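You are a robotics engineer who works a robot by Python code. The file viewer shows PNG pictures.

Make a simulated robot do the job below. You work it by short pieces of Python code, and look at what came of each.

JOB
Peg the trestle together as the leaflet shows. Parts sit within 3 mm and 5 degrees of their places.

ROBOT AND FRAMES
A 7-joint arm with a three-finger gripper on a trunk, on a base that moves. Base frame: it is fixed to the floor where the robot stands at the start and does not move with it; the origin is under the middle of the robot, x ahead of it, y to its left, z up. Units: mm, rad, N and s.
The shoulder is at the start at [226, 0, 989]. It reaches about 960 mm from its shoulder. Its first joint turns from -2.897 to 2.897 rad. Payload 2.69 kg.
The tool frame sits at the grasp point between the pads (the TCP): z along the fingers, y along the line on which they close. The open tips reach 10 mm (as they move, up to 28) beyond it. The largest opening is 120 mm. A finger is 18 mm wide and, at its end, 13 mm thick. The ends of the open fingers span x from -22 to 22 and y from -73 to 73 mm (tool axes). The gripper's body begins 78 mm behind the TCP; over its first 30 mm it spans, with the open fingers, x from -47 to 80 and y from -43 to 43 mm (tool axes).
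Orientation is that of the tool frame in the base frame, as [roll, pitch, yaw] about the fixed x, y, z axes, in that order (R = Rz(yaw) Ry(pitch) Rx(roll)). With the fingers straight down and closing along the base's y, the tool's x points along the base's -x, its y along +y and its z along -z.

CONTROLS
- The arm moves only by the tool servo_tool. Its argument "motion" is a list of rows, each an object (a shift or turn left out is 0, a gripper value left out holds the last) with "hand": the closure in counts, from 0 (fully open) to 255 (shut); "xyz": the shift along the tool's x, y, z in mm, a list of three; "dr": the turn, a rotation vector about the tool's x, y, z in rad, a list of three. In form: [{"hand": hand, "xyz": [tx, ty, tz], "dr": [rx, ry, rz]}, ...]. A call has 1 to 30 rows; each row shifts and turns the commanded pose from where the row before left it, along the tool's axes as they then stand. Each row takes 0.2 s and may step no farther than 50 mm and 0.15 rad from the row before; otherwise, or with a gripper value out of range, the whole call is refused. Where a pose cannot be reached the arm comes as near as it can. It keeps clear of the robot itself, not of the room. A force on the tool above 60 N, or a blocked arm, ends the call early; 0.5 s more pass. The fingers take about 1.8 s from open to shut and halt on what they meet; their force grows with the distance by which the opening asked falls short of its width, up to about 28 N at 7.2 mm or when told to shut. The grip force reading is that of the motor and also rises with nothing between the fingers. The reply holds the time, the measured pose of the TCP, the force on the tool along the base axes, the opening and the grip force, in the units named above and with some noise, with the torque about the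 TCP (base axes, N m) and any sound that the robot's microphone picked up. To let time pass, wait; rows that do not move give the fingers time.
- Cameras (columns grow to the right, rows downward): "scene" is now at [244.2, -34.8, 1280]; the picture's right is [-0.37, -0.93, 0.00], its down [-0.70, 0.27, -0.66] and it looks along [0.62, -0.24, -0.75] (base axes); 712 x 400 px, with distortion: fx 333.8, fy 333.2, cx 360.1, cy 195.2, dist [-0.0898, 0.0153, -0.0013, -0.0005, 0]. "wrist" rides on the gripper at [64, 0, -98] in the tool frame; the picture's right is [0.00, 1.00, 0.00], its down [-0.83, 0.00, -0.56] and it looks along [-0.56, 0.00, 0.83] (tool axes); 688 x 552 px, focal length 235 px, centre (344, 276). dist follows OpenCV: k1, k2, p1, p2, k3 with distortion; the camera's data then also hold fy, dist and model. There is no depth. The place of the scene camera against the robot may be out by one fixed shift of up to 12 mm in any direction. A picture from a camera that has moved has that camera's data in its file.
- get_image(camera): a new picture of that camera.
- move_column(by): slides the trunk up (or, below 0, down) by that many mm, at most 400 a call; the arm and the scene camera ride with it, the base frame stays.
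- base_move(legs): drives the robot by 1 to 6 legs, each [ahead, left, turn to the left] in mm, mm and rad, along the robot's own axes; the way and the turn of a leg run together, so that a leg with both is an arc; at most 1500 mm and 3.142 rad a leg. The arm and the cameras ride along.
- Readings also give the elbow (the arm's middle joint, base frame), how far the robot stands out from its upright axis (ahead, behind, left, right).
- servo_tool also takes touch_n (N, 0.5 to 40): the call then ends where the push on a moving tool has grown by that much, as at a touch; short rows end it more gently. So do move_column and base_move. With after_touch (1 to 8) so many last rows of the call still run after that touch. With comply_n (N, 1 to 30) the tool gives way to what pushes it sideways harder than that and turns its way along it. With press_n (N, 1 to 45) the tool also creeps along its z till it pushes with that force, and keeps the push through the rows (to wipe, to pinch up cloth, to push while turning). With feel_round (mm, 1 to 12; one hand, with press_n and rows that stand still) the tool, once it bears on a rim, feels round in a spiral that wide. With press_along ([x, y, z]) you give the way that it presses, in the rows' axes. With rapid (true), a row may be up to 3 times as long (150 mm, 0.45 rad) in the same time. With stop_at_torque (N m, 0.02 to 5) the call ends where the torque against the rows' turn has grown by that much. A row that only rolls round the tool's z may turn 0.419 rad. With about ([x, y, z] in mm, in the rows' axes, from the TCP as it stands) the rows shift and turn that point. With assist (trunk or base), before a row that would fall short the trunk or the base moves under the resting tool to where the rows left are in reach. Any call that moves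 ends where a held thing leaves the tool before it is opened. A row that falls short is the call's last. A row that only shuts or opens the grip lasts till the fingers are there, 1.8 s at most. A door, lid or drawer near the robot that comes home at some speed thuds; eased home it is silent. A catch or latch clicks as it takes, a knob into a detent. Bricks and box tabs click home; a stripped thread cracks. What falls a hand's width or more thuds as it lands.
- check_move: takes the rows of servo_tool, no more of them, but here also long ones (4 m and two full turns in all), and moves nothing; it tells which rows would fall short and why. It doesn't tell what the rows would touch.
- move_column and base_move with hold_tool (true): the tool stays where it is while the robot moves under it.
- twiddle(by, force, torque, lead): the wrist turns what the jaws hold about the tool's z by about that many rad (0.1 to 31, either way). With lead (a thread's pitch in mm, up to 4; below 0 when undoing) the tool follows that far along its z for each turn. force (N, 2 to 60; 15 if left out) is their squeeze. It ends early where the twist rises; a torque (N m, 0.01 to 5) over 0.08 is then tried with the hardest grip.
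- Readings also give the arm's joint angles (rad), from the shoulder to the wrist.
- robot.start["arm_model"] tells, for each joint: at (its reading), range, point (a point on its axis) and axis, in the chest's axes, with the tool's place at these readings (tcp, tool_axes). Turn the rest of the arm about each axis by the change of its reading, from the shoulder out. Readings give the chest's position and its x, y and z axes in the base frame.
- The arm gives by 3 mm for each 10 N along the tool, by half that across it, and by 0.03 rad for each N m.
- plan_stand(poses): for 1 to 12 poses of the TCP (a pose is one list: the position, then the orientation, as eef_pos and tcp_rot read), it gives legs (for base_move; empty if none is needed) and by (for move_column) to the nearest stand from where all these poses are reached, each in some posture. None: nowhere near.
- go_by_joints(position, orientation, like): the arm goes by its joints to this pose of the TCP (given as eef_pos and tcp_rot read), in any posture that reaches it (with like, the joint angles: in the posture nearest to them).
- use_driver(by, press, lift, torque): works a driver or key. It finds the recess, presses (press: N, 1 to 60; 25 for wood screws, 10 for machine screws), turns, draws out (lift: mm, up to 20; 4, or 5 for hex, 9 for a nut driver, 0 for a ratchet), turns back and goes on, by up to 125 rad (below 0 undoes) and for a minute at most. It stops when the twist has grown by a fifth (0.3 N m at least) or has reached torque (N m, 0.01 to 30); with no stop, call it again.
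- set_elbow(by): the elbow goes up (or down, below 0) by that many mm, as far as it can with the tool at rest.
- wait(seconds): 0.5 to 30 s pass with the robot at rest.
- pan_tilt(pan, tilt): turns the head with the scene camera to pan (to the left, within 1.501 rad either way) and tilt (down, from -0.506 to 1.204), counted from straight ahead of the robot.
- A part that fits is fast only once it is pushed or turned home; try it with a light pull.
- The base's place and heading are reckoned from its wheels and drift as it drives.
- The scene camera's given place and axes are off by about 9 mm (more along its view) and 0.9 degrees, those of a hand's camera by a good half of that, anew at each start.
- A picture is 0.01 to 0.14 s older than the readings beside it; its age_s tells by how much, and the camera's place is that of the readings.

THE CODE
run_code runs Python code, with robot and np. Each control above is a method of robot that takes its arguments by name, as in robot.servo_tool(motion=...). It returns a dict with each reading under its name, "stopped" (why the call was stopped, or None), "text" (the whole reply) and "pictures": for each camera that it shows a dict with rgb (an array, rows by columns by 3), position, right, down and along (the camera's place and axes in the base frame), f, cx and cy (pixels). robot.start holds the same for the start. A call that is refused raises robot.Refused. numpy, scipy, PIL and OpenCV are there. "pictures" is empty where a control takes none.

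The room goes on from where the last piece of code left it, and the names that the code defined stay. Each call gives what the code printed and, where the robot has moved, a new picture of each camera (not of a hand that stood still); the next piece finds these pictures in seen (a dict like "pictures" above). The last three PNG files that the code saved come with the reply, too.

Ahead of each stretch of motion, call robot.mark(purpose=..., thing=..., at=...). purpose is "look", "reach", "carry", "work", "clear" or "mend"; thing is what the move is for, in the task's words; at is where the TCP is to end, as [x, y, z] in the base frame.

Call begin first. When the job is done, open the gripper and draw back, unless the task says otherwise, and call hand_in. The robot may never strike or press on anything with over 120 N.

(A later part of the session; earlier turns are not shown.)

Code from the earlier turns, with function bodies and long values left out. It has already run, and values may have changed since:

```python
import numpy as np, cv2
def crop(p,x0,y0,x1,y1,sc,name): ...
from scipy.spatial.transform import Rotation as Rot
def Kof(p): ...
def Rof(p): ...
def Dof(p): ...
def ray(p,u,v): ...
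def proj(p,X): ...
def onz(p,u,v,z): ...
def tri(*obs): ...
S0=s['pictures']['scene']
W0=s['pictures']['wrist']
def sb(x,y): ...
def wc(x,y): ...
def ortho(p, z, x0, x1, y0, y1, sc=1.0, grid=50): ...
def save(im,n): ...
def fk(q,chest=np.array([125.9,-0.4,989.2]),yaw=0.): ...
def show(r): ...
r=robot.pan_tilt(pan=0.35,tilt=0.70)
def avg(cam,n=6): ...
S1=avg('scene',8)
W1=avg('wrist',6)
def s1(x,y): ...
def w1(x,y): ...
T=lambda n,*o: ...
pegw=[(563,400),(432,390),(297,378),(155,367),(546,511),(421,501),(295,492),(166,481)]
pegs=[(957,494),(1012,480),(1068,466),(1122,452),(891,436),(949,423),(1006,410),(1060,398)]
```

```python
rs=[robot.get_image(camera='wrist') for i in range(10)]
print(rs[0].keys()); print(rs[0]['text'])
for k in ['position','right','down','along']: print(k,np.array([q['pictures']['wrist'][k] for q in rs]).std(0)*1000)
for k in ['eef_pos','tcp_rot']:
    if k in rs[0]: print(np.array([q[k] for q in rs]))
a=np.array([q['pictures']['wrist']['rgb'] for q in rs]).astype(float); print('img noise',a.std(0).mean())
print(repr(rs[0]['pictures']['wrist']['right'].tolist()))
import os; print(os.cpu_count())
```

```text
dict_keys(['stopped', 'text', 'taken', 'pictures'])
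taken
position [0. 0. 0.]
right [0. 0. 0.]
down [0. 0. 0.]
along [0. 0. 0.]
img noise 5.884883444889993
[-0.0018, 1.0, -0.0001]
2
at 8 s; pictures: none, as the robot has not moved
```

```python
from scipy.ndimage import map_coordinates, gaussian_filter
PV={};PS={}   # parameter values, priors (mean,sigma)
def par(n,v,sg):
    v=np.atleast_1d(np.array(v,float));PV[n]=v.copy();PS[n]=(v.copy(),np.ones_like(v)*sg)
par('zt',808,10); par('tilt',[0,0],1e-3*.5)
par('cw',np.zeros(6),[3,3,3,.006,.006,.006]); par('cs',np.zeros(6),[7,7,9,.012,.012,.012]); par('ss',np.zeros(3),7)
par('fw',[0],0.002); par('fs',[0],0.002)
par('stand0',np.zeros(3),[4,4,.004])
par('D',330,10); par('ms',122,5)
par('foot',[240,39,37,29,10,27,16],4)  # L W H notchw notchd mortl mortw
par('leg',[132,34,34,30,26,15],4)  # body, w(y), t(z), tenon len, tenon w, tenon t
par('str',[395,28,36,40,10],8)
par('beam',[462,48,60,40,7],5)
par('bear',[185,39,37,49,10],5)
par('block',[140,72,30],6)
def box(x0,x1,y0,y1,z0,z1): return np.array([[x0,y0,z0],[x1,y1,z1]],float)
def prism(prof,w):
    # profile in x-z, extruded over y
    E=[];n=len(prof)
    for i in range(n):
        a,b=prof[i],prof[(i+1)%n]
        for y in(-w/2,w/2): E.append([[a[0],y,a[1]],[b[0],y,b[1]]])
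        E.append([[a[0],-w/2,a[1]],[a[0],w/2,a[1]]])
    return E
def rect(cx,l,w,z):
    c=[[cx-l/2,-w/2,z],[cx+l/2,-w/2,z],[cx+l/2,w/2,z],[cx-l/2,w/2,z]];return [[c[i],c[(i+1)%4]] for i in range(4)]
def model(kind,V):
    D=V['D'][0];ms=V['ms'][0]
    if kind in('foot','bear'):
        L,W,H,nw,nd=V[kind][:5]
        E=prism([(-L/2,0),(L/2,0),(L/2,H),(nw/2,H),(nw/2,H-nd),(-nw/2,H-nd),(-nw/2,H),(-L/2,H)],W)
        if kind=='foot':
            for sg in(-1,1):E+=rect(sg*ms/2,V['foot'][5],V['foot'][6],H)
        B=[box(-L/2,L/2,-W/2,W/2,0,H-nd),box(-L/2,-nw/2,-W/2,W/2,0,H),box(nw/2,L/2,-W/2,W/2,0,H)]
    elif kind in('str','beam'):
        L,W,H,nw,nd=V[kind];a=D/2-nw/2;b=D/2+nw/2
        E=prism([(-L/2,0),(-b,0),(-b,nd),(-a,nd),(-a,0),(a,0),(a,nd),(b,nd),(b,0),(L/2,0),(L/2,H),(-L/2,H)],W)
        B=[box(-L/2,L/2,-W/2,W/2,nd,H),box(-a,a,-W/2,W/2,0,H),box(-L/2,-b,-W/2,W/2,0,H),box(b,L/2,-W/2,W/2,0,H)]
    elif kind=='leg':  # origin at centre
        L,W,H,tl,tw,tt=V['leg']
        E=prism([(-L/2,-H/2),(L/2,-H/2),(L/2,H/2),(-L/2,H/2)],W)
        B=[box(-L/2,L/2,-W/2,W/2,-H/2,H/2),box(-L/2-tl+2,L/2+tl-2,-tw/2,tw/2,-tt/2,tt/2)]
        for sg in(-1,1):
            for y in(-1,1):
                for z in(-1,1): E.append([[sg*L/2,y*tw/2,z*tt/2],[sg*(L/2+tl-4),y*tw/2,z*tt/2]])
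    elif kind=='block':
        L,W,H=V['block'];E=prism([(-L/2,0),(L/2,0),(L/2,H),(-L/2,H)],W);B=[box(-L/2,L/2,-W/2,W/2,0,H)]
    return np.array(E,float),np.array(B)
def Rz(a): c,s_=np.cos(a),np.sin(a);return np.array([[c,-s_,0],[s_,c,0],[0,0,1.]])
def rv(v): return cv2.Rodrigues(np.array(v,float))[0]
INST={}  # name -> (kind, posefunc(V,view)->(R,t))
def flat(name,kind,x,y,yaw,sg=(15,15,.2)):
    par(name,[x,y,yaw],sg)
    def f(V,vw=None):
        x,y,a=V[name]; z=V['zt'][0]+V['tilt'][0]*(x-600)+V['tilt'][1]*(y+250)+(V['leg'][2]/2 if kind=='leg' else 0)
        return Rz(a),np.array([x,y,z])
    INST[name]=(kind,f)
VIEWS={}
def addview(name,p,cam,insts,stand=None,mask=None,w=1.0,occ=()):
    g=p['rgb'].astype(np.float32)
    VIEWS[name]=dict(name=name,p=p,cam=cam,insts=list(insts),stand=stand,mask=mask,w=w,occ=list(occ),img=gaussian_filter(g,(0.5,0.5,0)),obs={},pts=[])
    par('v_'+name,np.zeros(6),[.25,.25,.25,.0008,.0008,.0008])
def cam_of(vw,V=None):
    V=PV if V is None else V;p=vw['p'];R=Rof(p);t=np.array(p['position'],float)
    c=V['cw' if vw['cam']=='wrist' else 'cs']+V['v_'+vw['name']]
    t=t+R@c[:3];R=R@rv(c[3:])
    if vw['cam']=='scene': t=t+V['ss']
    if vw['stand']:
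        d=V[vw['stand']];Z=Rz(d[2]);t=Z@t+np.array([d[0],d[1],0]);R=Z@R
    k=1+V['fw' if vw['cam']=='wrist' else 'fs'][0]
    q=dict(p);q.update(position=t,right=R[:,0],down=R[:,1],along=R[:,2],f=p['f']*k,fy=p.get('fy',p['f'])*k,R=R);return q
def pj(c,X):
    Xc=(X-c['position'])@c['R'];z=np.maximum(Xc[:,2],1.);a=Xc[:,0]/z;b=Xc[:,1]/z
    if 'dist' in c:
        k=c['dist'];r2=a*a+b*b;f=1+k[0]*r2+k[1]*r2*r2
        a,b=a*f+2*k[2]*a*b+k[3]*(r2+2*a*a),b*f+k[2]*(r2+2*b*b)+2*k[3]*a*b
    return np.stack([c['f']*a+c['cx'],c['fy']*b+c['cy']],1)
def occluded(vw,c,X,eps=.25):
    oc=np.zeros(len(X),bool)
    for n in vw['insts']+vw['occ']:
        kind,f=INST[n];R,t=f(PV,vw);_,B=model(kind,PV)
        o=(c['position']-t)@R;d=(X-t)@R-o;d[np.abs(d)<1e-9]=1e-9
        for b in B:
            t0=(b[0]+eps-o)/d;t1=(b[1]-eps-o)/d
            a=np.minimum(t0,t1).max(1);e=np.maximum(t0,t1).min(1)
            oc|=(a<e)&(a<1)&(e>0)
    return oc
def samples(vw,n,step=2.5,trim=2.0):
    c=cam_of(vw);kind,f=INST[n];R,t=f(PV,vw);E,_=model(kind,PV);Ew=E@R.T+t
    ei=[];tt=[]
    for i,e in enumerate(Ew):
        if ((e-c['position'])@c['along']).max()<20: continue
        uv=pj(c,e);l=min(np.linalg.norm(uv[1]-uv[0]),1200)
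        if l<2*trim+1: continue
        k=int(min(max(1,(l-2*trim)/step),45));s_=(np.arange(k)+.5)/k*(1-2*trim/l)+trim/l
        ei+= [i]*k;tt+=list(s_)
    if not ei: return None
    ei=np.array(ei);tt=np.array(tt);X=Ew[ei,0]*(1-tt[:,None])+Ew[ei,1]*tt[:,None]
    uv=pj(c,X);dd=Ew[ei,1]-Ew[ei,0];dd/=np.linalg.norm(dd,axis=1)[:,None];tg=pj(c,X+dd*.1)-uv;tg/=np.linalg.norm(tg,axis=1)[:,None]+1e-12
    H,W=vw['img'].shape[:2];Xc=(X-c['position'])@c['R']
    ok=(uv[:,0]>4)&(uv[:,0]<W-5)&(uv[:,1]>4)&(uv[:,1]<H-5)&(Xc[:,2]>20)&(np.hypot(Xc[:,0],Xc[:,1])<2*Xc[:,2])&~occluded(vw,c,X)
    if vw['mask'] is not None: ok&=~vw['mask'][np.clip(uv[:,1].astype(int),0,H-1),np.clip(uv[:,0].astype(int),0,W-1)]
    return ei[ok],tt[ok],uv[ok],np.stack([-tg[ok,1],tg[ok,0]],1)
def match(vw,rad,only=None,thr=4):
    S={n:samples(vw,n) for n in vw['insts']}
    for n in vw['insts']:
        if only and n not in only: continue
        sm=S[n];vw['obs'].pop(n,None)
        if sm is None or len(sm[0])==0: continue
        ei,tt,uv,nr=sm;ss=np.arange(-rad-1,rad+1.01,.25);tg=np.stack([nr[:,1],-nr[:,0]],1)
        pr=0
        for o in(-1,0,1):
            Q=uv[:,None]+nr[:,None]*ss[None,:,None]+tg[:,None]*o
            pr=pr+np.stack([map_coordinates(vw['img'][...,k],[Q[...,1],Q[...,0]],order=1,mode='nearest') for k in range(3)],-1)/3
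        g=np.linalg.norm(pr[:,4:]-pr[:,:-4],axis=-1)/np.sqrt(3);s2=ss[2:-2]
        g=gaussian_filter(g,(0,1.2),mode='nearest')
        pk=np.zeros_like(g,bool);pk[:,1:-1]=(g[:,1:-1]>g[:,:-2])&(g[:,1:-1]>=g[:,2:])
        sc=np.where(pk,g*np.exp(-.5*(s2/(rad*.7))**2),0);j=np.clip(sc.argmax(1),1,len(s2)-2);i=np.arange(len(j))
        a,b,c_=g[i,j-1],g[i,j],g[i,j+1];off=s2[j]+.25*np.clip(.5*(a-c_)/(a-2*b+c_-1e-9),-1,1)
        ok=(sc.max(1)>0)&(b>thr)
        # drop samples with another model edge running close beside them
        dlt=uv[:,None]-uv[None];dn=np.abs((dlt*nr[:,None]).sum(-1));dt=np.abs((dlt*tg[:,None]).sum(-1))
        near=((dn<2.2)&(dt<1.6)&(ei[:,None]!=ei[None])&(np.abs(nr@nr.T)>.9)).any(1);ok&=~near
        vw['obs'][n]=(ei[ok],tt[ok],(uv+nr*off[:,None])[ok],nr[ok],np.clip(b[ok]/15,.3,1))
def res_view(vw,V,cache):
    c=cam_of(vw,V);out=[]
    for n,(ei,tt,uv,nr,w) in vw['obs'].items():
        kind,f=INST[n];R,t=f(V,vw)
        if kind not in cache: cache[kind]=model(kind,V)[0]
        E=cache[kind];X=(E[ei,0]*(1-tt[:,None])+E[ei,1]*tt[:,None])@R.T+t
        out.append(((pj(c,X)-uv)*nr).sum(1)*w)
    for fn,uv,w in vw['pts']: out.append((pj(c,np.array([fn(V,vw)]))[0]-uv)*w)
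    return np.concatenate(out) if out else np.zeros(0)
class Spy(dict):
    def __getitem__(s_,k): s_.used.add(k);return dict.__getitem__(s_,k)
EXTRA=[]
def solve(views,free=None,it=3,c0=.4,sig=1.0):
    vws=[VIEWS[v] for v in views];dep=[]
    for vw in vws:
        sp=Spy(PV);sp.used=set();res_view(vw,sp,{});dep.append(sp.used)
    names=[n for n in PV if any(n in d for d in dep) and (free is None or n in free)]
    ix={};k=0
    for n in names: ix[n]=slice(k,k+len(PV[n]));k+=len(PV[n])
    for _ in range(it):
        A=np.zeros((k,k));b=np.zeros(k);rms={}
        for vw,d in zip(vws,dep):
            r0=res_view(vw,PV,{})
            if not len(r0): continue
            cols=[];J=[]
            for n in names:
                if n not in d: continue
                for i in range(len(PV[n])):
                    h=min(1e-3*PS[n][1][i],1e-3);PV[n][i]+=h;J.append((res_view(vw,PV,{})-r0)/h);PV[n][i]-=h;cols.append(ix[n].start+i)
            if not cols: continue
            J=np.array(J).T;w=1/(1+(r0/c0)**2)*(vw['w']/sig)**2
            A[np.ix_(cols,cols)]+=J.T@(J*w[:,None]);b[cols]-=J.T@(w*r0);rms[vw['name']]=(len(r0),round(float(np.median(np.abs(r0))),2))
        for n in names:
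            m,sg=PS[n];i=np.arange(ix[n].start,ix[n].stop);A[i,i]+=1/sg**2;b[i]+=(m-PV[n])/sg**2
        for fn in EXTRA:
            r0=np.atleast_1d(fn(PV));J=np.zeros((len(r0),k))
            sp=Spy(PV);sp.used=set();fn(sp)
            for n in names:
                if n in sp.used:
                    for i in range(len(PV[n])):
                        h=1e-5;PV[n][i]+=h;J[:,ix[n].start+i]=(np.atleast_1d(fn(PV))-r0)/h;PV[n][i]-=h
            A+=J.T@J;b-=J.T@r0
        dx=np.linalg.solve(A,b)
        for n in names: PV[n]+=dx[ix[n]]
    C=np.sqrt(np.diag(np.linalg.inv(A)));global SD
    SD={n:C[ix[n]] for n in names};return rms
def fit(views,free=None,rads=(3,2,1.5),only=None,rematch=None):
    for rad in rads:
        for v in (views if rematch is None else rematch): match(VIEWS[v],rad,only)
        rms=solve(views,free,c0=max(.35,rad/4))
    return rms
def rep(*ns):
    for n in ns: print(n,np.round(PV[n],4).tolist(),'+-',np.round(SD[n],4).tolist() if n in SD else '')
def overlay(v,x0,y0,x1,y1,sc,name,insts=None,dots=True):
    vw=VIEWS[v];im=cv2.resize(np.ascontiguousarray(vw['p']['rgb'][y0:y1,x0:x1]),None,fx=sc,fy=sc,interpolation=cv2.INTER_CUBIC)
    to=lambda uv:(int(round(((uv[0]-x0+.5)*sc-.5)*8)),int(round(((uv[1]-y0+.5)*sc-.5)*8)))
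    for n in (insts or vw['insts']):
        sm=samples(vw,n,step=1.5,trim=.3)
        if sm is not None:
            for q in sm[2]: cv2.circle(im,to(q),8,(0,255,0),-1,cv2.LINE_AA,3)
    c=cam_of(vw)
    for fn,uv,w in vw['pts']:
        cv2.circle(im,to(uv),16,(255,0,0),1,cv2.LINE_AA,3);cv2.circle(im,to(pj(c,np.array([fn(PV,vw)]))[0]),8,(0,255,255),-1,cv2.LINE_AA,3)
    save(im,name)
def polymask(shape,polys,dil=3):
    m=np.zeros(shape[:2],np.uint8)
    for P in polys: cv2.fillPoly(m,[np.array(P,np.int32)],1)
    return cv2.dilate(m,np.ones((2*dil+1,2*dil+1),np.uint8))>0
MOPEN=polymask((552,688),[[(222,252),(232,285),(175,358),(157,358),(196,455),(210,470),(494,470),(500,430),(520,385),(503,378),(455,303),(465,276),(480,277),(470,262),(484,226),(512,230),(585,285),(625,285),(656,303),(652,325),(630,335),(630,470),(688,540),(688,552),(0,552),(0,525),(15,512),(98,510),(118,485),(100,385),(72,345),(90,322),(130,313),(195,256)]])
MS0=polymask((400,712),[[(275,0),(712,0),(712,12),(500,25),(495,40),(415,50),(400,80),(388,92),(396,130),(380,340),(368,400),(226,400),(228,345),(283,48)],[(712,110),(640,180),(616,215),(650,252),(712,205)]])
MS1=polymask((400,712),[[(712,80),(650,95),(625,135),(625,160),(440,400),(672,400),(712,290)]])
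flat('footR0','foot',570,-471.5,.035); flat('footL','foot',618,-11,-.11)
flat('leg1','leg',721,188.5,1.62); flat('leg2','leg',567,182.4,1.16); flat('leg3','leg',543,-565,-.25); flat('leg4','leg',814,-726,-.1)
flat('str0','str',826,-471,np.pi/2-.11); flat('beam0','beam',745,-454,np.pi/2-.107)
flat('bearR0','bear',908,-520,np.pi/2-.15); flat('bearL0','bear',935,-298,np.pi/2-.2); flat('block','block',466,-675,np.pi/2-.11)
ALL0=['footR0','footL','leg1','leg2','leg3','leg4','str0','beam0','bearR0','bearL0','block']
addview('S0',S0,'scene',ALL0,'stand0',MS0,.7);addview('W0',W0,'wrist',ALL0,'stand0',MOPEN,.7);addview('S1',S1,'scene',ALL0,None,MS1);addview('W1',W1,'wrist',ALL0,None,MOPEN)
# hand-picked points to start the fit
def P_(n,fn):
    def g(V,vw):
        R,t=INST[n][1](V,vw);return R@np.array(fn(V),float)+t
    return g
par('lh',83,4);par('bh',15,5)
def addpts(n,fn,*obs,w=1.5):
    for p,u,v in obs:
        vw=[q for q in VIEWS.values() if q['p'] is p][0];vw['pts'].append((P_(n,fn),np.array([u,v]),w))
mort=lambda sg:(lambda V:[sg*V['ms'][0]/2,0,V['foot'][2]])
hole=lambda sg:(lambda V:[sg*V['lh'][0],0,V['leg'][5]/2])
cor=lambda k,a,b,c:(lambda V:[a*V[k][0]/2,b*V[k][1]/2,c*V[k][2]])
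bho=lambda sg:(lambda V:[sg*V['ms'][0]/2,V['bear'][1]/2,V['bh'][0]])
addpts('footR0',mort(-1),sb(602,542),wc(661,281),w1(1030,484));addpts('footR0',mort(1),sb(436,382),wc(682,423),w1(962,729))
addpts('footR0',cor('foot',-1,-1,1),sb(727,622),wc(611,190),w1(1002,324));addpts('footR0',cor('foot',1,1,1),sb(335,325),wc(719,478),w1(990,824));addpts('footR0',cor('foot',1,-1,1),sb(397,308),wc(662,478),w1(892,824));addpts('footR0',cor('foot',-1,1,0),sb(628,702),wc(694,150),w1(1088,258))
addpts('footL',mort(-1),s1(460,413));addpts('footL',mort(1),s1(578,245));addpts('footL',cor('foot',-1,1,1),s1(354,504));addpts('footL',cor('foot',1,-1,1),s1(657,188));addpts('footL',cor('foot',-1,-1,0),s1(437,578))
addpts('leg3',hole(-1),sb(775,591),wc(519,197),w1(816,338));addpts('leg3',hole(1),sb(611,358),wc(502,401),w1(648,690));addpts('leg4',hole(-1),wc(350,504),w1(321,871))
addpts('leg4',lambda V:[V['leg'][0]/2,-V['leg'][1]/2,V['leg'][2]/2],w1(252,1060),sb(560,66),w=.5)
addpts('leg2',hole(-1),(S0,197,284),s1(231,394));addpts('leg2',hole(1),(S0,97,277),s1(70,223));addpts('leg1',hole(-1),(S0,189.6,193),s1(408,147));addpts('leg1',hole(1),(S0,96.3,221),s1(173,92))
addpts('beam0',cor('beam',-1,1,1),sb(678,193),wc(362,520),w1(394,895));addpts('beam0',cor('beam',-1,-1,1),sb(628,151),wc(380,560),w1(392,962));addpts('beam0',cor('beam',1,1,1),s1(986,223),wc(1044,551));addpts('beam0',cor('beam',1,-1,1),s1(1003,167),wc(1027,588));addpts('beam0',cor('beam',1,1,0),s1(963,305),wc(1014,469))
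addpts('str0',cor('str',-1,-1,1),sb(507,134),wc(443,574),w1(453,990));addpts('str0',cor('str',1,-1,1),s1(1086,142),wc(936,598),w1(1260,1030));addpts('str0',cor('str',1,1,1),s1(1076,178));addpts('str0',cor('str',-1,1,1),sb(529,160))
addpts('bearR0',cor('bear',-1,-1,1),sb(360,76),wc(527,633),w1(555,1089));addpts('bearR0',cor('bear',1,-1,1),wc(750,652),w1(922,1122));addpts('bearR0',bho(-1),sb(331,138),wc(578,588),w1(638,1013));addpts('bearR0',bho(1),sb(151,155),wc(717,601),w1(864,1035))
addpts('bearL0',bho(-1),s1(1211,152),wc(832,599),w1(1059,1032));addpts('bearL0',bho(1),s1(1021,87),wc(961,612),w1(1267,1056));addpts('bearL0',cor('bear',1,-1,1),s1(998,15),wc(987,663),w1(1308,1142))
addpts('block',cor('block',1,1,1),sb(905,585),w1(621,279));addpts('block',cor('block',1,-1,1),sb(809,478),w1(587,471));addpts('block',cor('block',-1,1,1),wc(85,137),w1(130,238));addpts('block',cor('block',-1,1,0),w1(157,192))
V4=['S0','W0','S1','W1']
print(solve(V4,it=6,c0=1.5))
for vw in VIEWS.values(): vw['pts']=[(a,b,.7) for a,b,c in vw['pts']]
print(fit(V4,rads=(2.5,2,1.5,1.5)))
rep('zt','cw','cs','ss','stand0','D','ms','foot','leg','lh','str','beam','bear','bh','block',*ALL0)
overlay('S1',190,150,600,340,3.5,'a.png');overlay('W1',240,230,520,440,5,'b.png');overlay('S0',380,50,712,250,4,'c.png')
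```

```text
{'S0': (44, 0.38), 'W0': (48, 0.42), 'S1': (34, 0.25), 'W1': (50, 0.28)}
{'S0': (825, 0.12), 'W0': (671, 0.15), 'S1': (609, 0.07), 'W1': (651, 0.13)}
zt [807.8381] +- [3.0224]
cw [-0.1216, 0.1261, -0.1177, 0.0016, 0.0035, 0.0022] +- [2.4001, 2.296, 2.5447, 0.0017, 0.0025, 0.0034]
cs [7.7861, -0.3001, 5.7626, -0.0004, -0.0048, -0.0006] +- [2.1823, 4.0257, 4.113, 0.002, 0.0038, 0.0032]
ss [-2.6769, -0.5746, -0.8406] +- [2.8619, 3.0478, 5.3585]
stand0 [2.7297, 2.2966, 0.0004] +- [1.2002, 1.1314, 0.0012]
D [328.165] +- [6.0441]
ms [120.0447] +- [1.1374]
foot [239.6506, 40.0984, 38.6368, 31.7105, 13.7424, 27.6534, 15.4995] +- [1.1562, 0.3127, 0.3766, 0.821, 0.4432, 1.1985, 0.6688]
leg [130.1365, 36.4375, 35.0363, 29.9999, 28.5729, 15.0856] +- [0.9148, 0.2905, 0.4606, 4.0, 0.5586, 0.7937]
lh [82.8846] +- [1.0687]
str [390.0734, 30.9809, 36.6516, 40.0, 10.0] +- [2.8495, 0.8879, 1.2629, 8.0, 8.0]
beam [459.5597, 51.6222, 62.0409, 40.5306, 11.4173] +- [1.9777, 0.6984, 0.5003, 4.2951, 0.7547]
bear [189.5705, 40.9051, 39.028, 50.4753, 9.6852] +- [1.2623, 0.6834, 0.5786, 1.7862, 0.4552]
bh [17.9433] +- [1.3369]
block [469.8204, -659.5652, 1.453] +- [2.4784, 2.8272, 0.0084]
footR0 [569.2951, -469.0564, 0.0326] +- [2.5053, 2.2641, 0.0047]
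footL [615.3807, -17.7321, -0.1012] +- [3.3047, 2.7419, 0.0054]
leg1 [725.9359, 187.6798, 1.5982] +- [4.1285, 3.4987, 0.0071]
leg2 [569.244, 178.2299, 1.1555] +- [3.8378, 3.2354, 0.0057]
leg3 [543.5471, -562.7112, -0.25] +- [2.4679, 2.3387, 0.0056]
leg4 [823.6644, -734.0865, -0.187] +- [3.6919, 3.1239, 0.0119]
str0 [822.9566, -467.7022, 1.4738] +- [3.6045, 3.0369, 0.0058]
beam0 [741.8762, -454.1083, 1.4866] +- [2.994, 2.6431, 0.005]
bearR0 [909.7897, -517.3065, 1.3686] +- [3.5781, 3.0983, 0.0097]
bearL0 [930.5459, -300.9708, 1.3387] +- [3.6569, 3.1333, 0.0085]
block [469.8204, -659.5652, 1.453] +- [2.4784, 2.8272, 0.0084]
at 8 s; pictures: a.png, b.png, c.png
```

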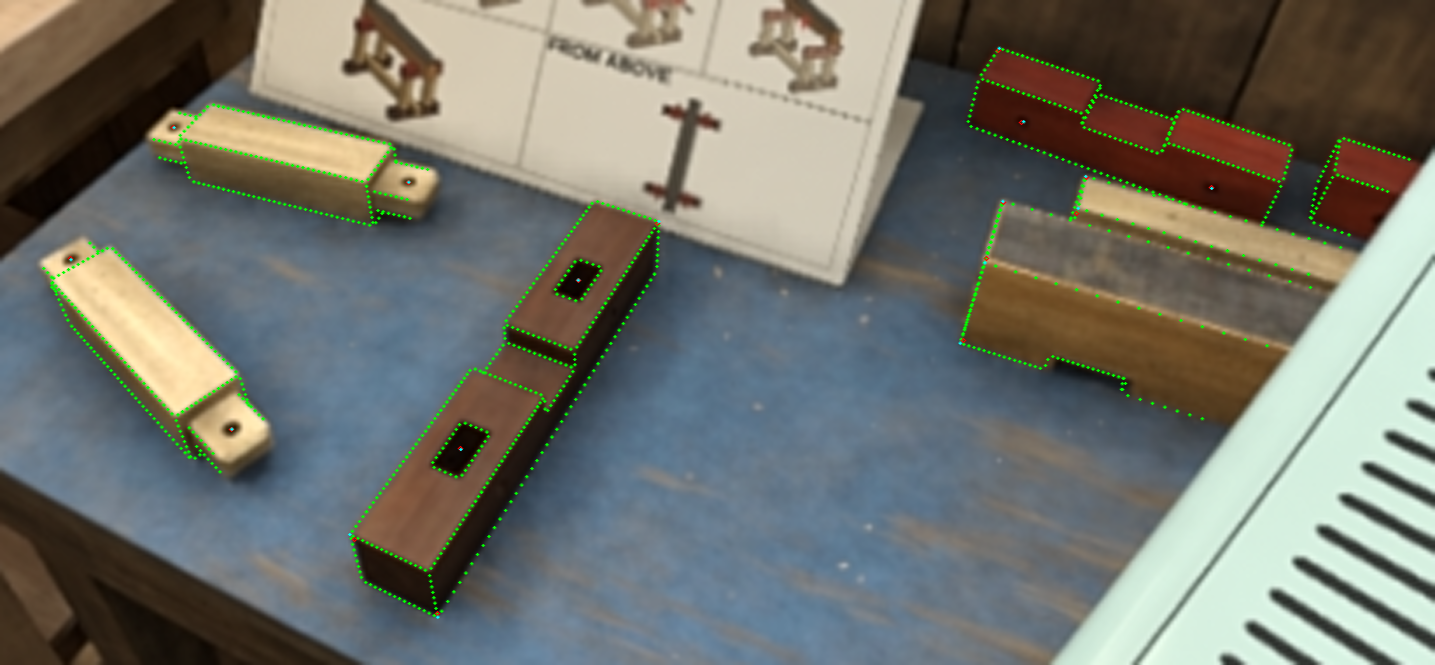

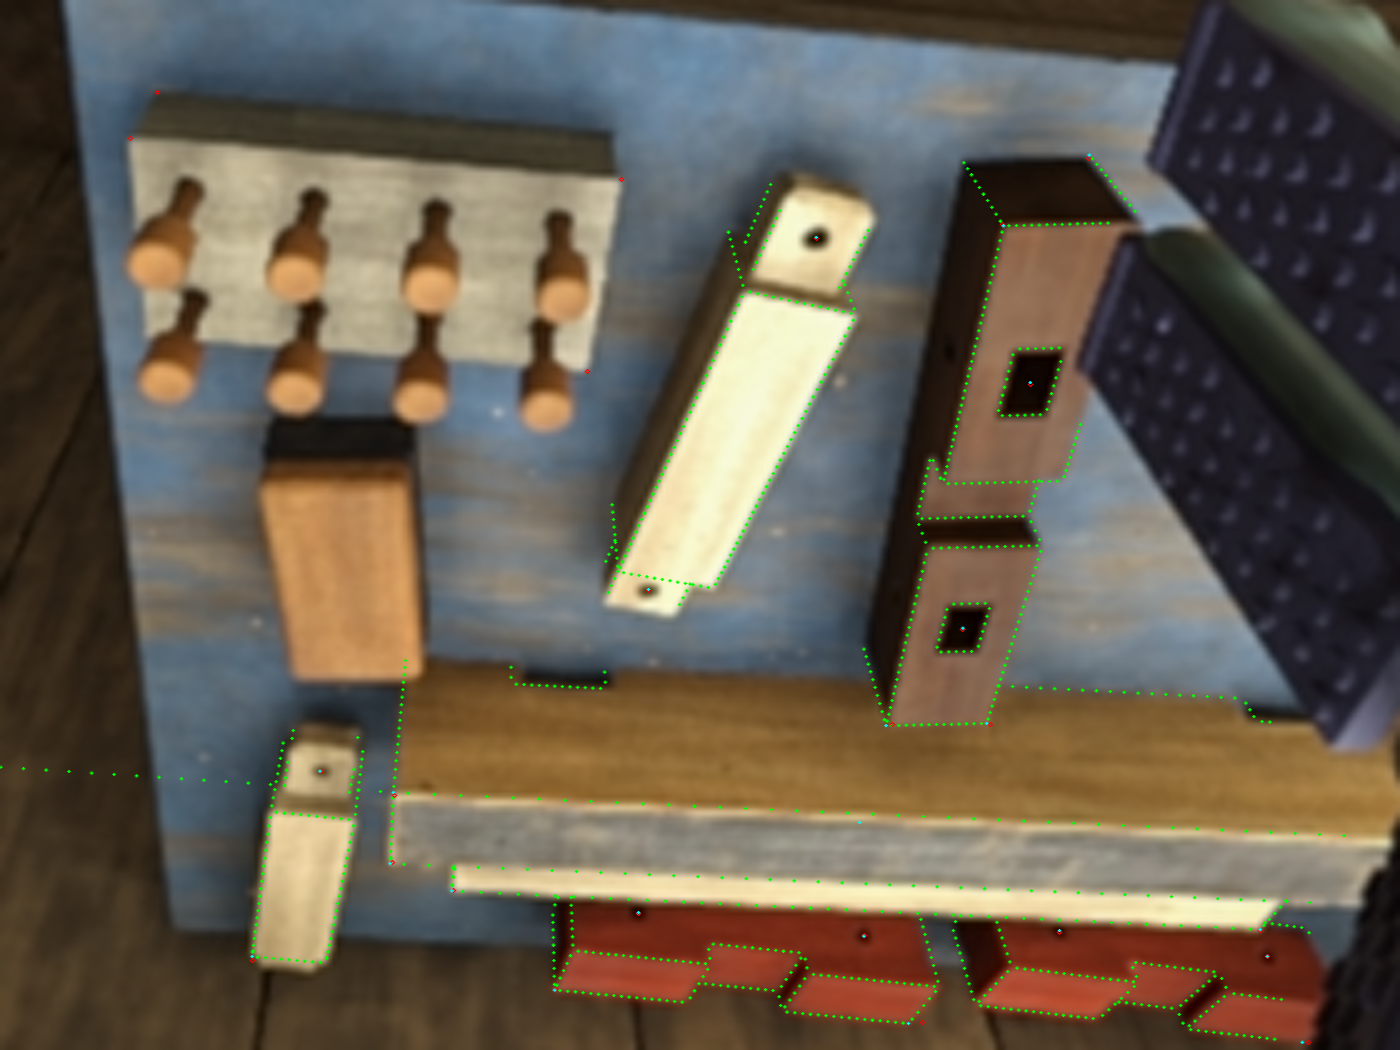

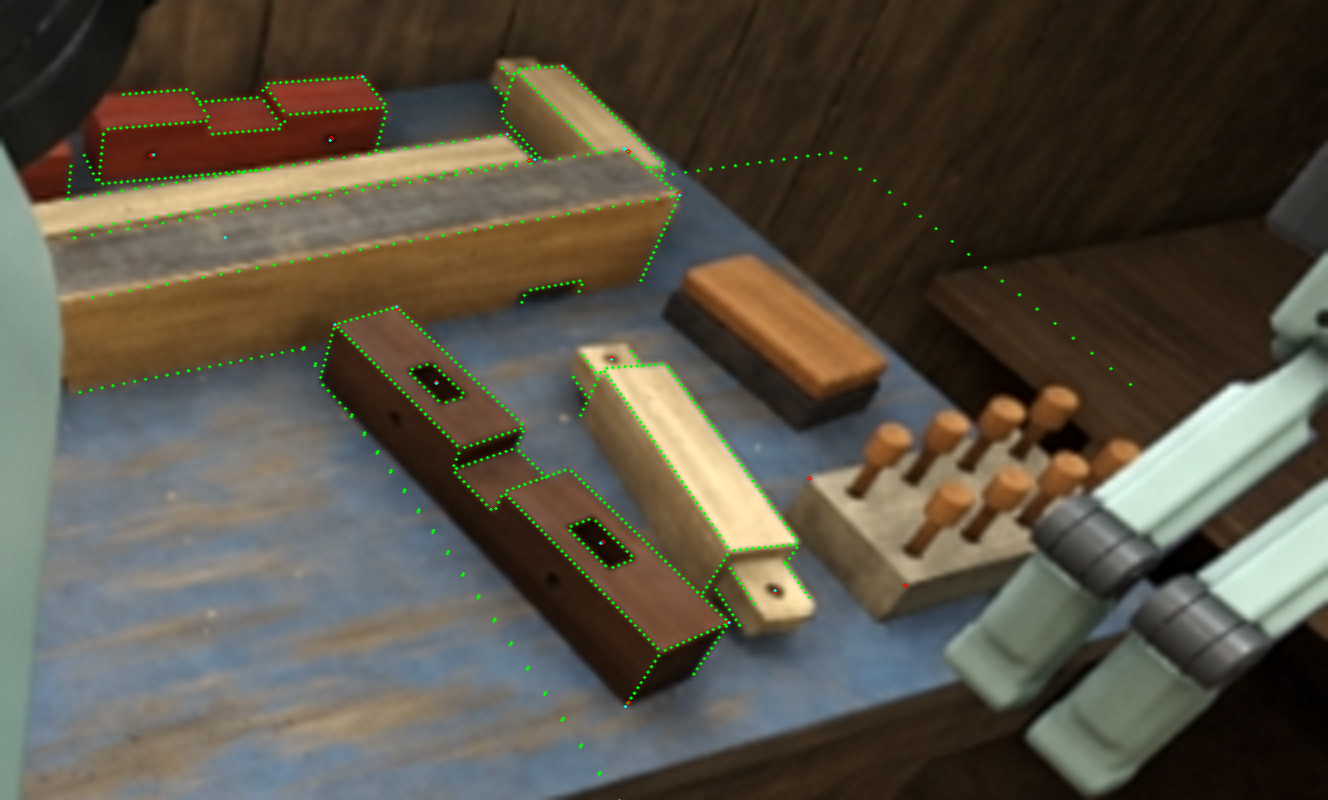

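```python
par('block',[140,72,30],6); del INST['block']
flat('blk','block',466,-675,np.pi/2-.11)
ALL0[-1]='blk'
for vw in VIEWS.values():
    vw['insts']=[n if n!='block' else 'blk' for n in vw['insts']];vw['obs'].pop('block',None)
    vw['pts']=[q for q in vw['pts'] if 'block' not in [c.cell_contents for c in q[0].__closure__]]
addpts('blk',cor('block',1,1,1),sb(905,585),w1(621,279));addpts('blk',cor('block',1,-1,1),sb(809,478),w1(587,471));addpts('blk',cor('block',-1,1,1),wc(85,137),w1(130,238));addpts('blk',cor('block',-1,1,0),w1(157,192))
solve(V4,free=['blk','block'],it=4,c0=3)
print(fit(V4,rads=(2.5,2,1.5,1.5)))
rep('zt','cw','cs','ss','stand0','D','ms','foot','leg','lh','str','beam','bear','bh','block',*ALL0)
overlay('W0',130,330,480,450,4,'a.png');overlay('S1',440,190,600,290,8,'b.png')
crop(W0,200,355,450,400,6,'c.png')

# ---------- motion helpers
def Rrpy(e): return Rot.from_euler('xyz',e).as_matrix()
def rpy(R): return Rot.from_matrix(R).as_euler('xyz')
def toolR(z,y):
    z=np.array(z,float);z/=np.linalg.norm(z);y=np.array(y,float);y-=z*(y@z);y/=np.linalg.norm(y);return np.array([np.cross(y,z),y,z]).T
CMD=dict(p=np.array(r['eef_pos']),R=Rrpy(r['tcp_rot']),hand=0);LAST=r
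def meas(r=None):
    r=r or LAST;return np.array(r['eef_pos']),Rrpy(r['tcp_rot'])
def rows_from(poses,p0=None,R0=None):
    p=CMD['p'] if p0 is None else p0;R=CMD['R'] if R0 is None else R0;rows=[]
    for q in poses:
        row=dict(xyz=[float(v) for v in R.T@(q[0]-p)],dr=[float(v) for v in Rot.from_matrix(R.T@q[1]).as_rotvec()])
        if len(q)>2 and q[2] is not None: row['hand']=int(round(q[2]))
        rows.append(row);p,R=q[0],q[1]
    return rows
def path(wps,vmax=45,wmax=.135,blend=40,ease=True,start=None):
    """wps: list of (pos,R,hand|None); rounded corners, eased ends; gives a list of poses, one per row"""
    st=start or (CMD['p'],CMD['R'],CMD['hand'])
    P=[np.array(st[0],float)];Rs=[st[1]];H=[st[2]]
    for w in wps:
        P.append(np.array(w[0],float));Rs.append(Rs[-1] if w[1] is None else w[1]);H.append(w[2] if len(w)>2 and w[2] is not None else H[-1])
    L=[max(np.linalg.norm(P[i+1]-P[i]),Rot.from_matrix(Rs[i].T@Rs[i+1]).magnitude()*vmax/wmax,1e-6) for i in range(len(P)-1)]
    S=np.r_[0,np.cumsum(L)]
    def lin(s_):
        i=int(np.clip(np.searchsorted(S,s_,side='right')-1,0,len(L)-1));a=(s_-S[i])/L[i]
        return P[i]+a*(P[i+1]-P[i]),Rs[i]@rv(a*Rot.from_matrix(Rs[i].T@Rs[i+1]).as_rotvec()),H[i]+a*(H[i+1]-H[i])
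    def at(s_):
        for i in range(1,len(P)-1):
            b=min(blend,L[i-1]*.5,L[i]*.5)
            if abs(s_-S[i])<b:
                a=(s_-S[i]+b)/(2*b);A=lin(S[i]-b);B=lin(S[i]+b)
                ra=Rot.from_matrix(Rs[i].T@A[1]).as_rotvec();rb=Rot.from_matrix(Rs[i].T@B[1]).as_rotvec()
                return (1-a)**2*A[0]+2*a*(1-a)*P[i]+a*a*B[0],Rs[i]@rv((1-a)**2*ra+a*a*rb),lin(s_)[2]
        return lin(s_)
    n=1
    while True:
        w=np.ones(n)
        if ease and n>2:
            w=np.minimum(1,np.minimum((np.arange(n)+1)/2.2,(n-np.arange(n))/3.))
        if S[-1]*w.max()/w.sum()<=vmax: break
        n+=1
    return [at(min(x,S[-1])) for x in np.cumsum(w)/w.sum()*S[-1]]
def run(poses,quiet=False,**kw):
    global LAST
    for i in range(0,len(poses),30):
        part=poses[i:i+30];rows=rows_from(part)
        r=robot.servo_tool(motion=rows,**kw);LAST=r
        if len(part[-1])>2 and part[-1][2] is not None: CMD['hand']=part[-1][2]
        if r['stopped'] or any(k in kw for k in('press_n','comply_n')): CMD['p'],CMD['R']=meas(r)
        else: CMD['p'],CMD['R']=np.array(part[-1][0],float),part[-1][1]
        if not quiet or r['stopped']: brief(r)
        if r['stopped']: break
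    return r
def brief(r):
    p,R=meas(r)
    print('t',r['time_s'],'pos',r['eef_pos'],'dpos',np.round(p-CMD['p'],1),'drot(mrad)',np.round(Rot.from_matrix(R@CMD['R'].T).as_rotvec()*1000,1),'F',r['contact_force'],'T',r['ft_torque'],'grip',r['grip_width'],r['grip_force'])
    print('    q',r['joint angles'],'elbow',r['elbow'],'chest z',r['chest position'][2])
    if r['stopped']: print('    STOPPED:',r['stopped'])
    std=['time_s','eef_pos','tcp_rot','contact_force','ft_torque','grip_width','grip_force','joint angles','elbow','trunk travel left (down, up)','robot x, y, heading','stands out','chest position','chest axes','head pan, tilt','stops so far']
    ex=[l for l in r['text'].split('\n') if l.split(':')[0] not in std and l.strip()]
    if ex: print('    >>',ex)
def go(*wps,vmax=45,wmax=.135,blend=40,ease=True,**kw): return run(path(wps,vmax,wmax,blend,ease),**kw)
def chk(wps,start=None):
    rows=rows_from([(np.array(w[0],float),w[1]) for w in wps]);r=robot.check_move(motion=rows);print(r['text']);return r
```

```text
{'S0': (968, 0.12), 'W0': (780, 0.15), 'S1': (609, 0.07), 'W1': (872, 0.13)}
zt [807.7096] +- [3.2734]
cw [0.4736, 0.2501, -0.1251, 0.0019, 0.0031, 0.002] +- [2.4886, 2.5771, 2.6914, 0.0018, 0.0025, 0.0034]
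cs [7.6442, -0.2854, 6.4706, -0.0, -0.0049, -0.0012] +- [2.1237, 4.0236, 4.1088, 0.0019, 0.0037, 0.0031]
ss [-2.9442, -0.5846, -1.1812] +- [3.2512, 3.3549, 5.3463]
stand0 [2.9029, 2.548, 0.0004] +- [1.1815, 1.3378, 0.0011]
D [324.4882] +- [3.5897]
ms [119.9863] +- [1.1795]
foot [239.5163, 39.9844, 38.5289, 31.6732, 13.7103, 27.5992, 15.4402] +- [1.3435, 0.3225, 0.3496, 0.8257, 0.4403, 1.1889, 0.6643]
leg [130.1097, 36.4122, 34.8667, 29.9999, 28.5702, 14.9711] +- [0.9767, 0.3039, 0.4158, 4.0, 0.5636, 0.7827]
lh [82.8593] +- [1.0895]
str [390.0533, 31.0008, 36.4944, 40.0, 10.0] +- [3.0589, 0.899, 1.2645, 8.0, 8.0]
beam [459.7016, 51.5993, 61.966, 42.8589, 11.3203] +- [2.4357, 0.7082, 0.4784, 2.9053, 0.6473]
bear [189.5366, 40.9326, 38.9271, 50.341, 9.6902] +- [1.3809, 0.6953, 0.5721, 1.8024, 0.456]
bh [17.8251] +- [1.3325]
block [140.5591, 72.1099, 29.2869] +- [0.9408, 0.607, 0.5326]
footR0 [569.6427, -468.4278, 0.033] +- [2.6066, 2.5093, 0.0046]
footL [615.3115, -17.607, -0.1005] +- [3.3284, 3.5352, 0.0053]
leg1 [725.6081, 187.7363, 1.5992] +- [4.1282, 4.4473, 0.007]
leg2 [569.1135, 178.1537, 1.156] +- [3.836, 4.239, 0.0057]
leg3 [543.9208, -562.1588, -0.2501] +- [2.6044, 2.4938, 0.0056]
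leg4 [824.2721, -733.717, -0.1865] +- [3.7595, 3.2533, 0.0119]
str0 [823.3154, -467.2061, 1.475] +- [3.6892, 3.2299, 0.0057]
beam0 [742.1123, -453.5337, 1.4877] +- [3.059, 2.8639, 0.0047]
bearR0 [910.0866, -516.755, 1.3698] +- [3.7081, 3.2693, 0.0095]
bearL0 [930.5946, -300.4148, 1.3398] +- [3.79, 3.4656, 0.0084]
blk [469.1503, -675.8896, 1.4693] +- [2.5887, 2.5713, 0.0058]
at 8 s; pictures: a.png, b.png, c.png
```

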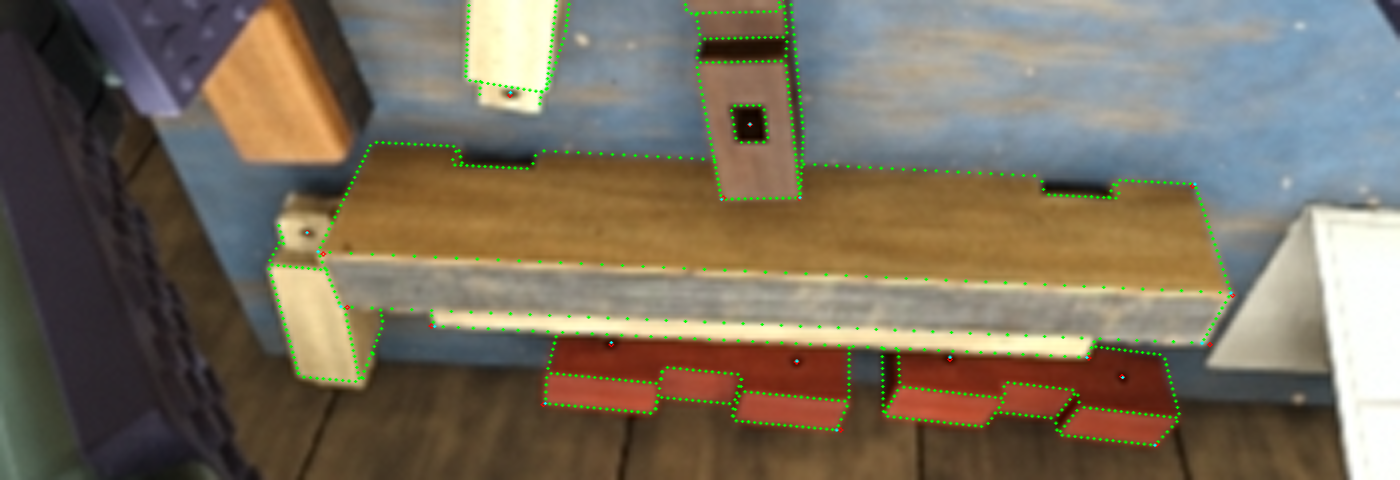

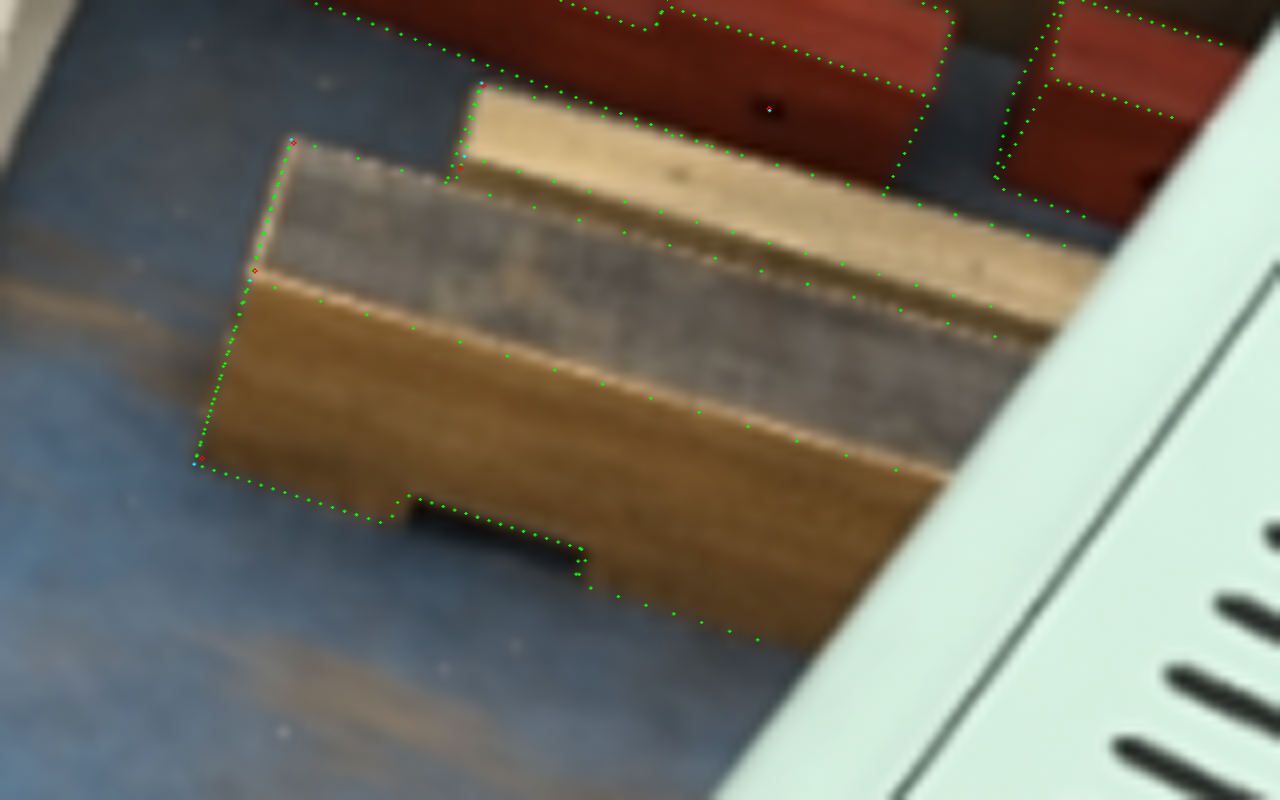

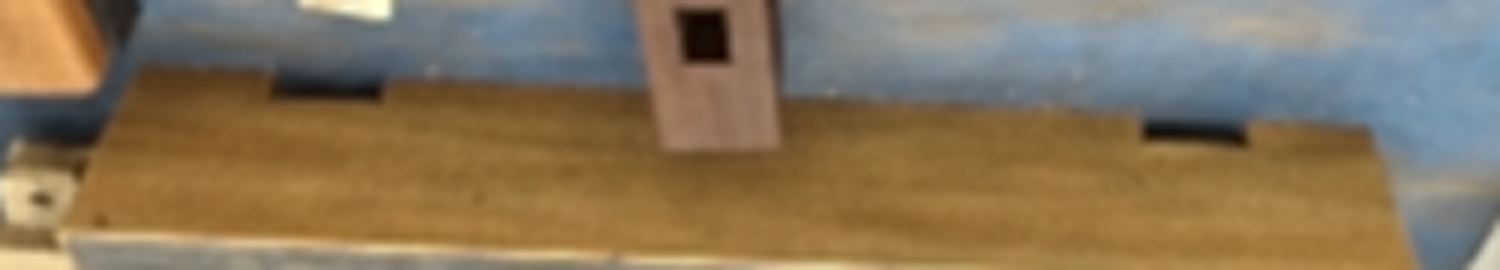

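```python
def down(yaw): return toolR([0,0,-1],[-np.sin(yaw),np.cos(yaw),0])
robot.mark(purpose='reach',thing='second foot',at=[570,-468,839])
r=go(([500,-468,950],down(0.033),0))
W2=avg('wrist',8);S2=avg('scene',6)
print(W2['position'],CMD['p']+CMD['R']@[64,0,-98])
```

```text
t 10.0 pos [498.2, -468.5, 950.0] dpos [-1.8 -0.5  0. ] drot(mrad) [-0.7  3.  -2.4] F [-0.2, 0.1, 0.0] T [0.0, 0.0, 0.0] grip 120.1 0.2
    q [-0.342, 1.836, 1.141, 2.122, 1.108, 1.775, 1.223] elbow [577.5, -126.5, 1096.7] chest z 988.3
    >> ["joints allow a turn about the tool's z of: [1.745, -4.363]"]
[ 434.9 -470.4 1049.7] [ 436.035 -470.112 1048.   ]
at 10 s; pictures: scene, wrist
```

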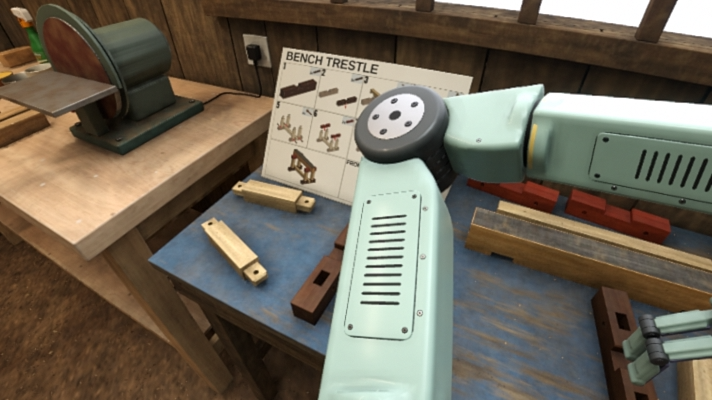

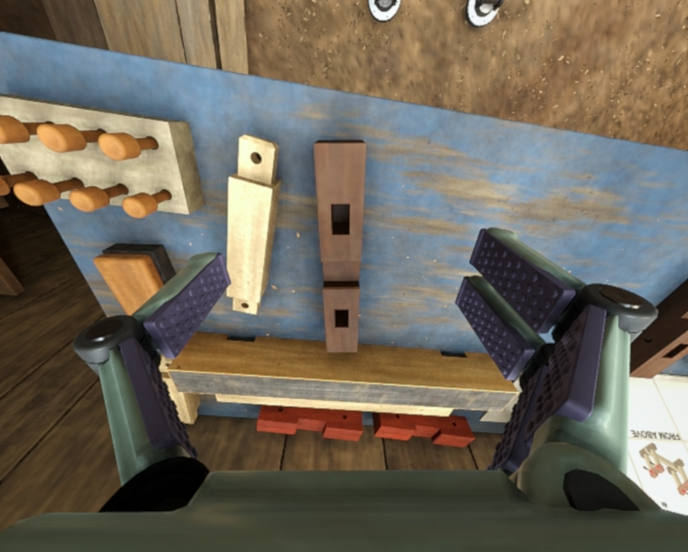

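```python
MS2=polymask((400,712),[[(355,110),(380,88),(420,85),(450,97),(545,85),(712,100),(712,225),(590,198),(530,180),(455,175),(455,400),(318,400),(335,280),(358,165)],[(712,305),(640,312),(620,345),(630,385),(712,400)]])
addview('W2',W2,'wrist',ALL0,None,MOPEN);addview('S2',S2,'scene',ALL0,None,MS2)
PV['D'][0]=321;PV['beam'][3]=41
V6=V4+['W2','S2']
fit(['W2','S2'],free=['v_W2','v_S2'],rads=(3,))
print(fit(V6,rads=(2.5,2,1.5,1.5)))
rep('zt','tilt','cw','cs','ss','fw','stand0','D','ms','foot','leg','lh','str','beam','bear','bh','block',*ALL0,'v_W2','v_W1')
overlay('W2',150,120,550,450,3.5,'a.png');overlay('S2',440,170,712,400,5,'b.png');overlay('W2',200,320,490,380,5,'c.png')
```

```text
{'S0': (970, 0.12), 'W0': (777, 0.17), 'S1': (612, 0.08), 'W1': (871, 0.14), 'W2': (1157, 0.12), 'S2': (704, 0.08)}
zt [808.7339] +- [2.8249]
tilt [-0.0001, 0.0] +- [0.0005, 0.0005]
cw [0.3642, 0.616, 0.1764, 0.0017, 0.0044, -0.0005] +- [2.3778, 2.5026, 2.6553, 0.0013, 0.0013, 0.0018]
cs [7.2507, -0.3345, 6.4201, 0.0002, -0.0058, -0.003] +- [1.6925, 3.9396, 3.9891, 0.0016, 0.0022, 0.0018]
ss [-3.4813, -1.3329, -1.3568] +- [2.6019, 2.7861, 5.2979]
fw [-0.0003] +- [0.0018]
stand0 [2.7352, 2.3512, -0.0001] +- [0.74, 0.7646, 0.001]
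D [319.801] +- [1.6549]
ms [119.8033] +- [0.536]
foot [239.1179, 39.8354, 38.7025, 32.2847, 14.047, 28.112, 15.8061] +- [0.5987, 0.1673, 0.2374, 0.5485, 0.3284, 0.446, 0.3095]
leg [129.6145, 36.0953, 34.7872, 30.0, 28.3227, 14.9944] +- [0.5442, 0.1728, 0.3215, 4.0, 0.2736, 0.6243]
lh [82.6558] +- [1.0257]
str [388.6425, 30.9882, 36.4558, 40.0, 10.0] +- [1.7743, 0.5395, 0.7984, 8.0, 8.0]
beam [458.6015, 51.5954, 62.0937, 40.2243, 11.3678] +- [1.2517, 0.4147, 0.2632, 1.4526, 0.4059]
bear [189.1862, 40.9588, 39.0859, 50.6176, 9.7279] +- [0.8151, 0.4933, 0.3576, 1.0981, 0.2832]
bh [18.0458] +- [1.2985]
block [140.1919, 71.8224, 29.1986] +- [0.4091, 0.2758, 0.3312]
footR0 [568.8486, -468.0759, 0.0349] +- [2.4148, 2.4003, 0.0022]
footL [613.7784, -18.1181, -0.0981] +- [2.527, 2.5339, 0.0034]
leg1 [723.4261, 186.9555, 1.6012] +- [2.8018, 2.7966, 0.0052]
leg2 [567.28, 177.038, 1.1576] +- [2.6823, 2.7359, 0.0039]
leg3 [543.5665, -561.7254, -0.2483] +- [2.4449, 2.4217, 0.0027]
leg4 [823.751, -732.4381, -0.1857] +- [2.9471, 2.6926, 0.0086]
str0 [822.2259, -466.3443, 1.4753] +- [2.7885, 2.6175, 0.0032]
beam0 [741.2743, -452.7431, 1.4893] +- [2.5209, 2.5055, 0.0026]
bearR0 [909.0265, -515.7861, 1.3689] +- [2.7346, 2.6396, 0.0057]
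bearL0 [929.1698, -299.9851, 1.34] +- [2.7251, 2.6342, 0.0056]
blk [469.2237, -675.3474, 1.4702] +- [2.4795, 2.4504, 0.0027]
v_W2 [-0.029, -0.0315, 0.0876, 0.0004, -0.0002, -0.0009] +- [0.2425, 0.2306, 0.2362, 0.0006, 0.0006, 0.0006]
v_W1 [0.0007, 0.0185, -0.1038, -0.0005, -0.0001, 0.0003] +- [0.2434, 0.2353, 0.2371, 0.0006, 0.0006, 0.0006]
at 10 s; pictures: a.png, b.png, c.png
```

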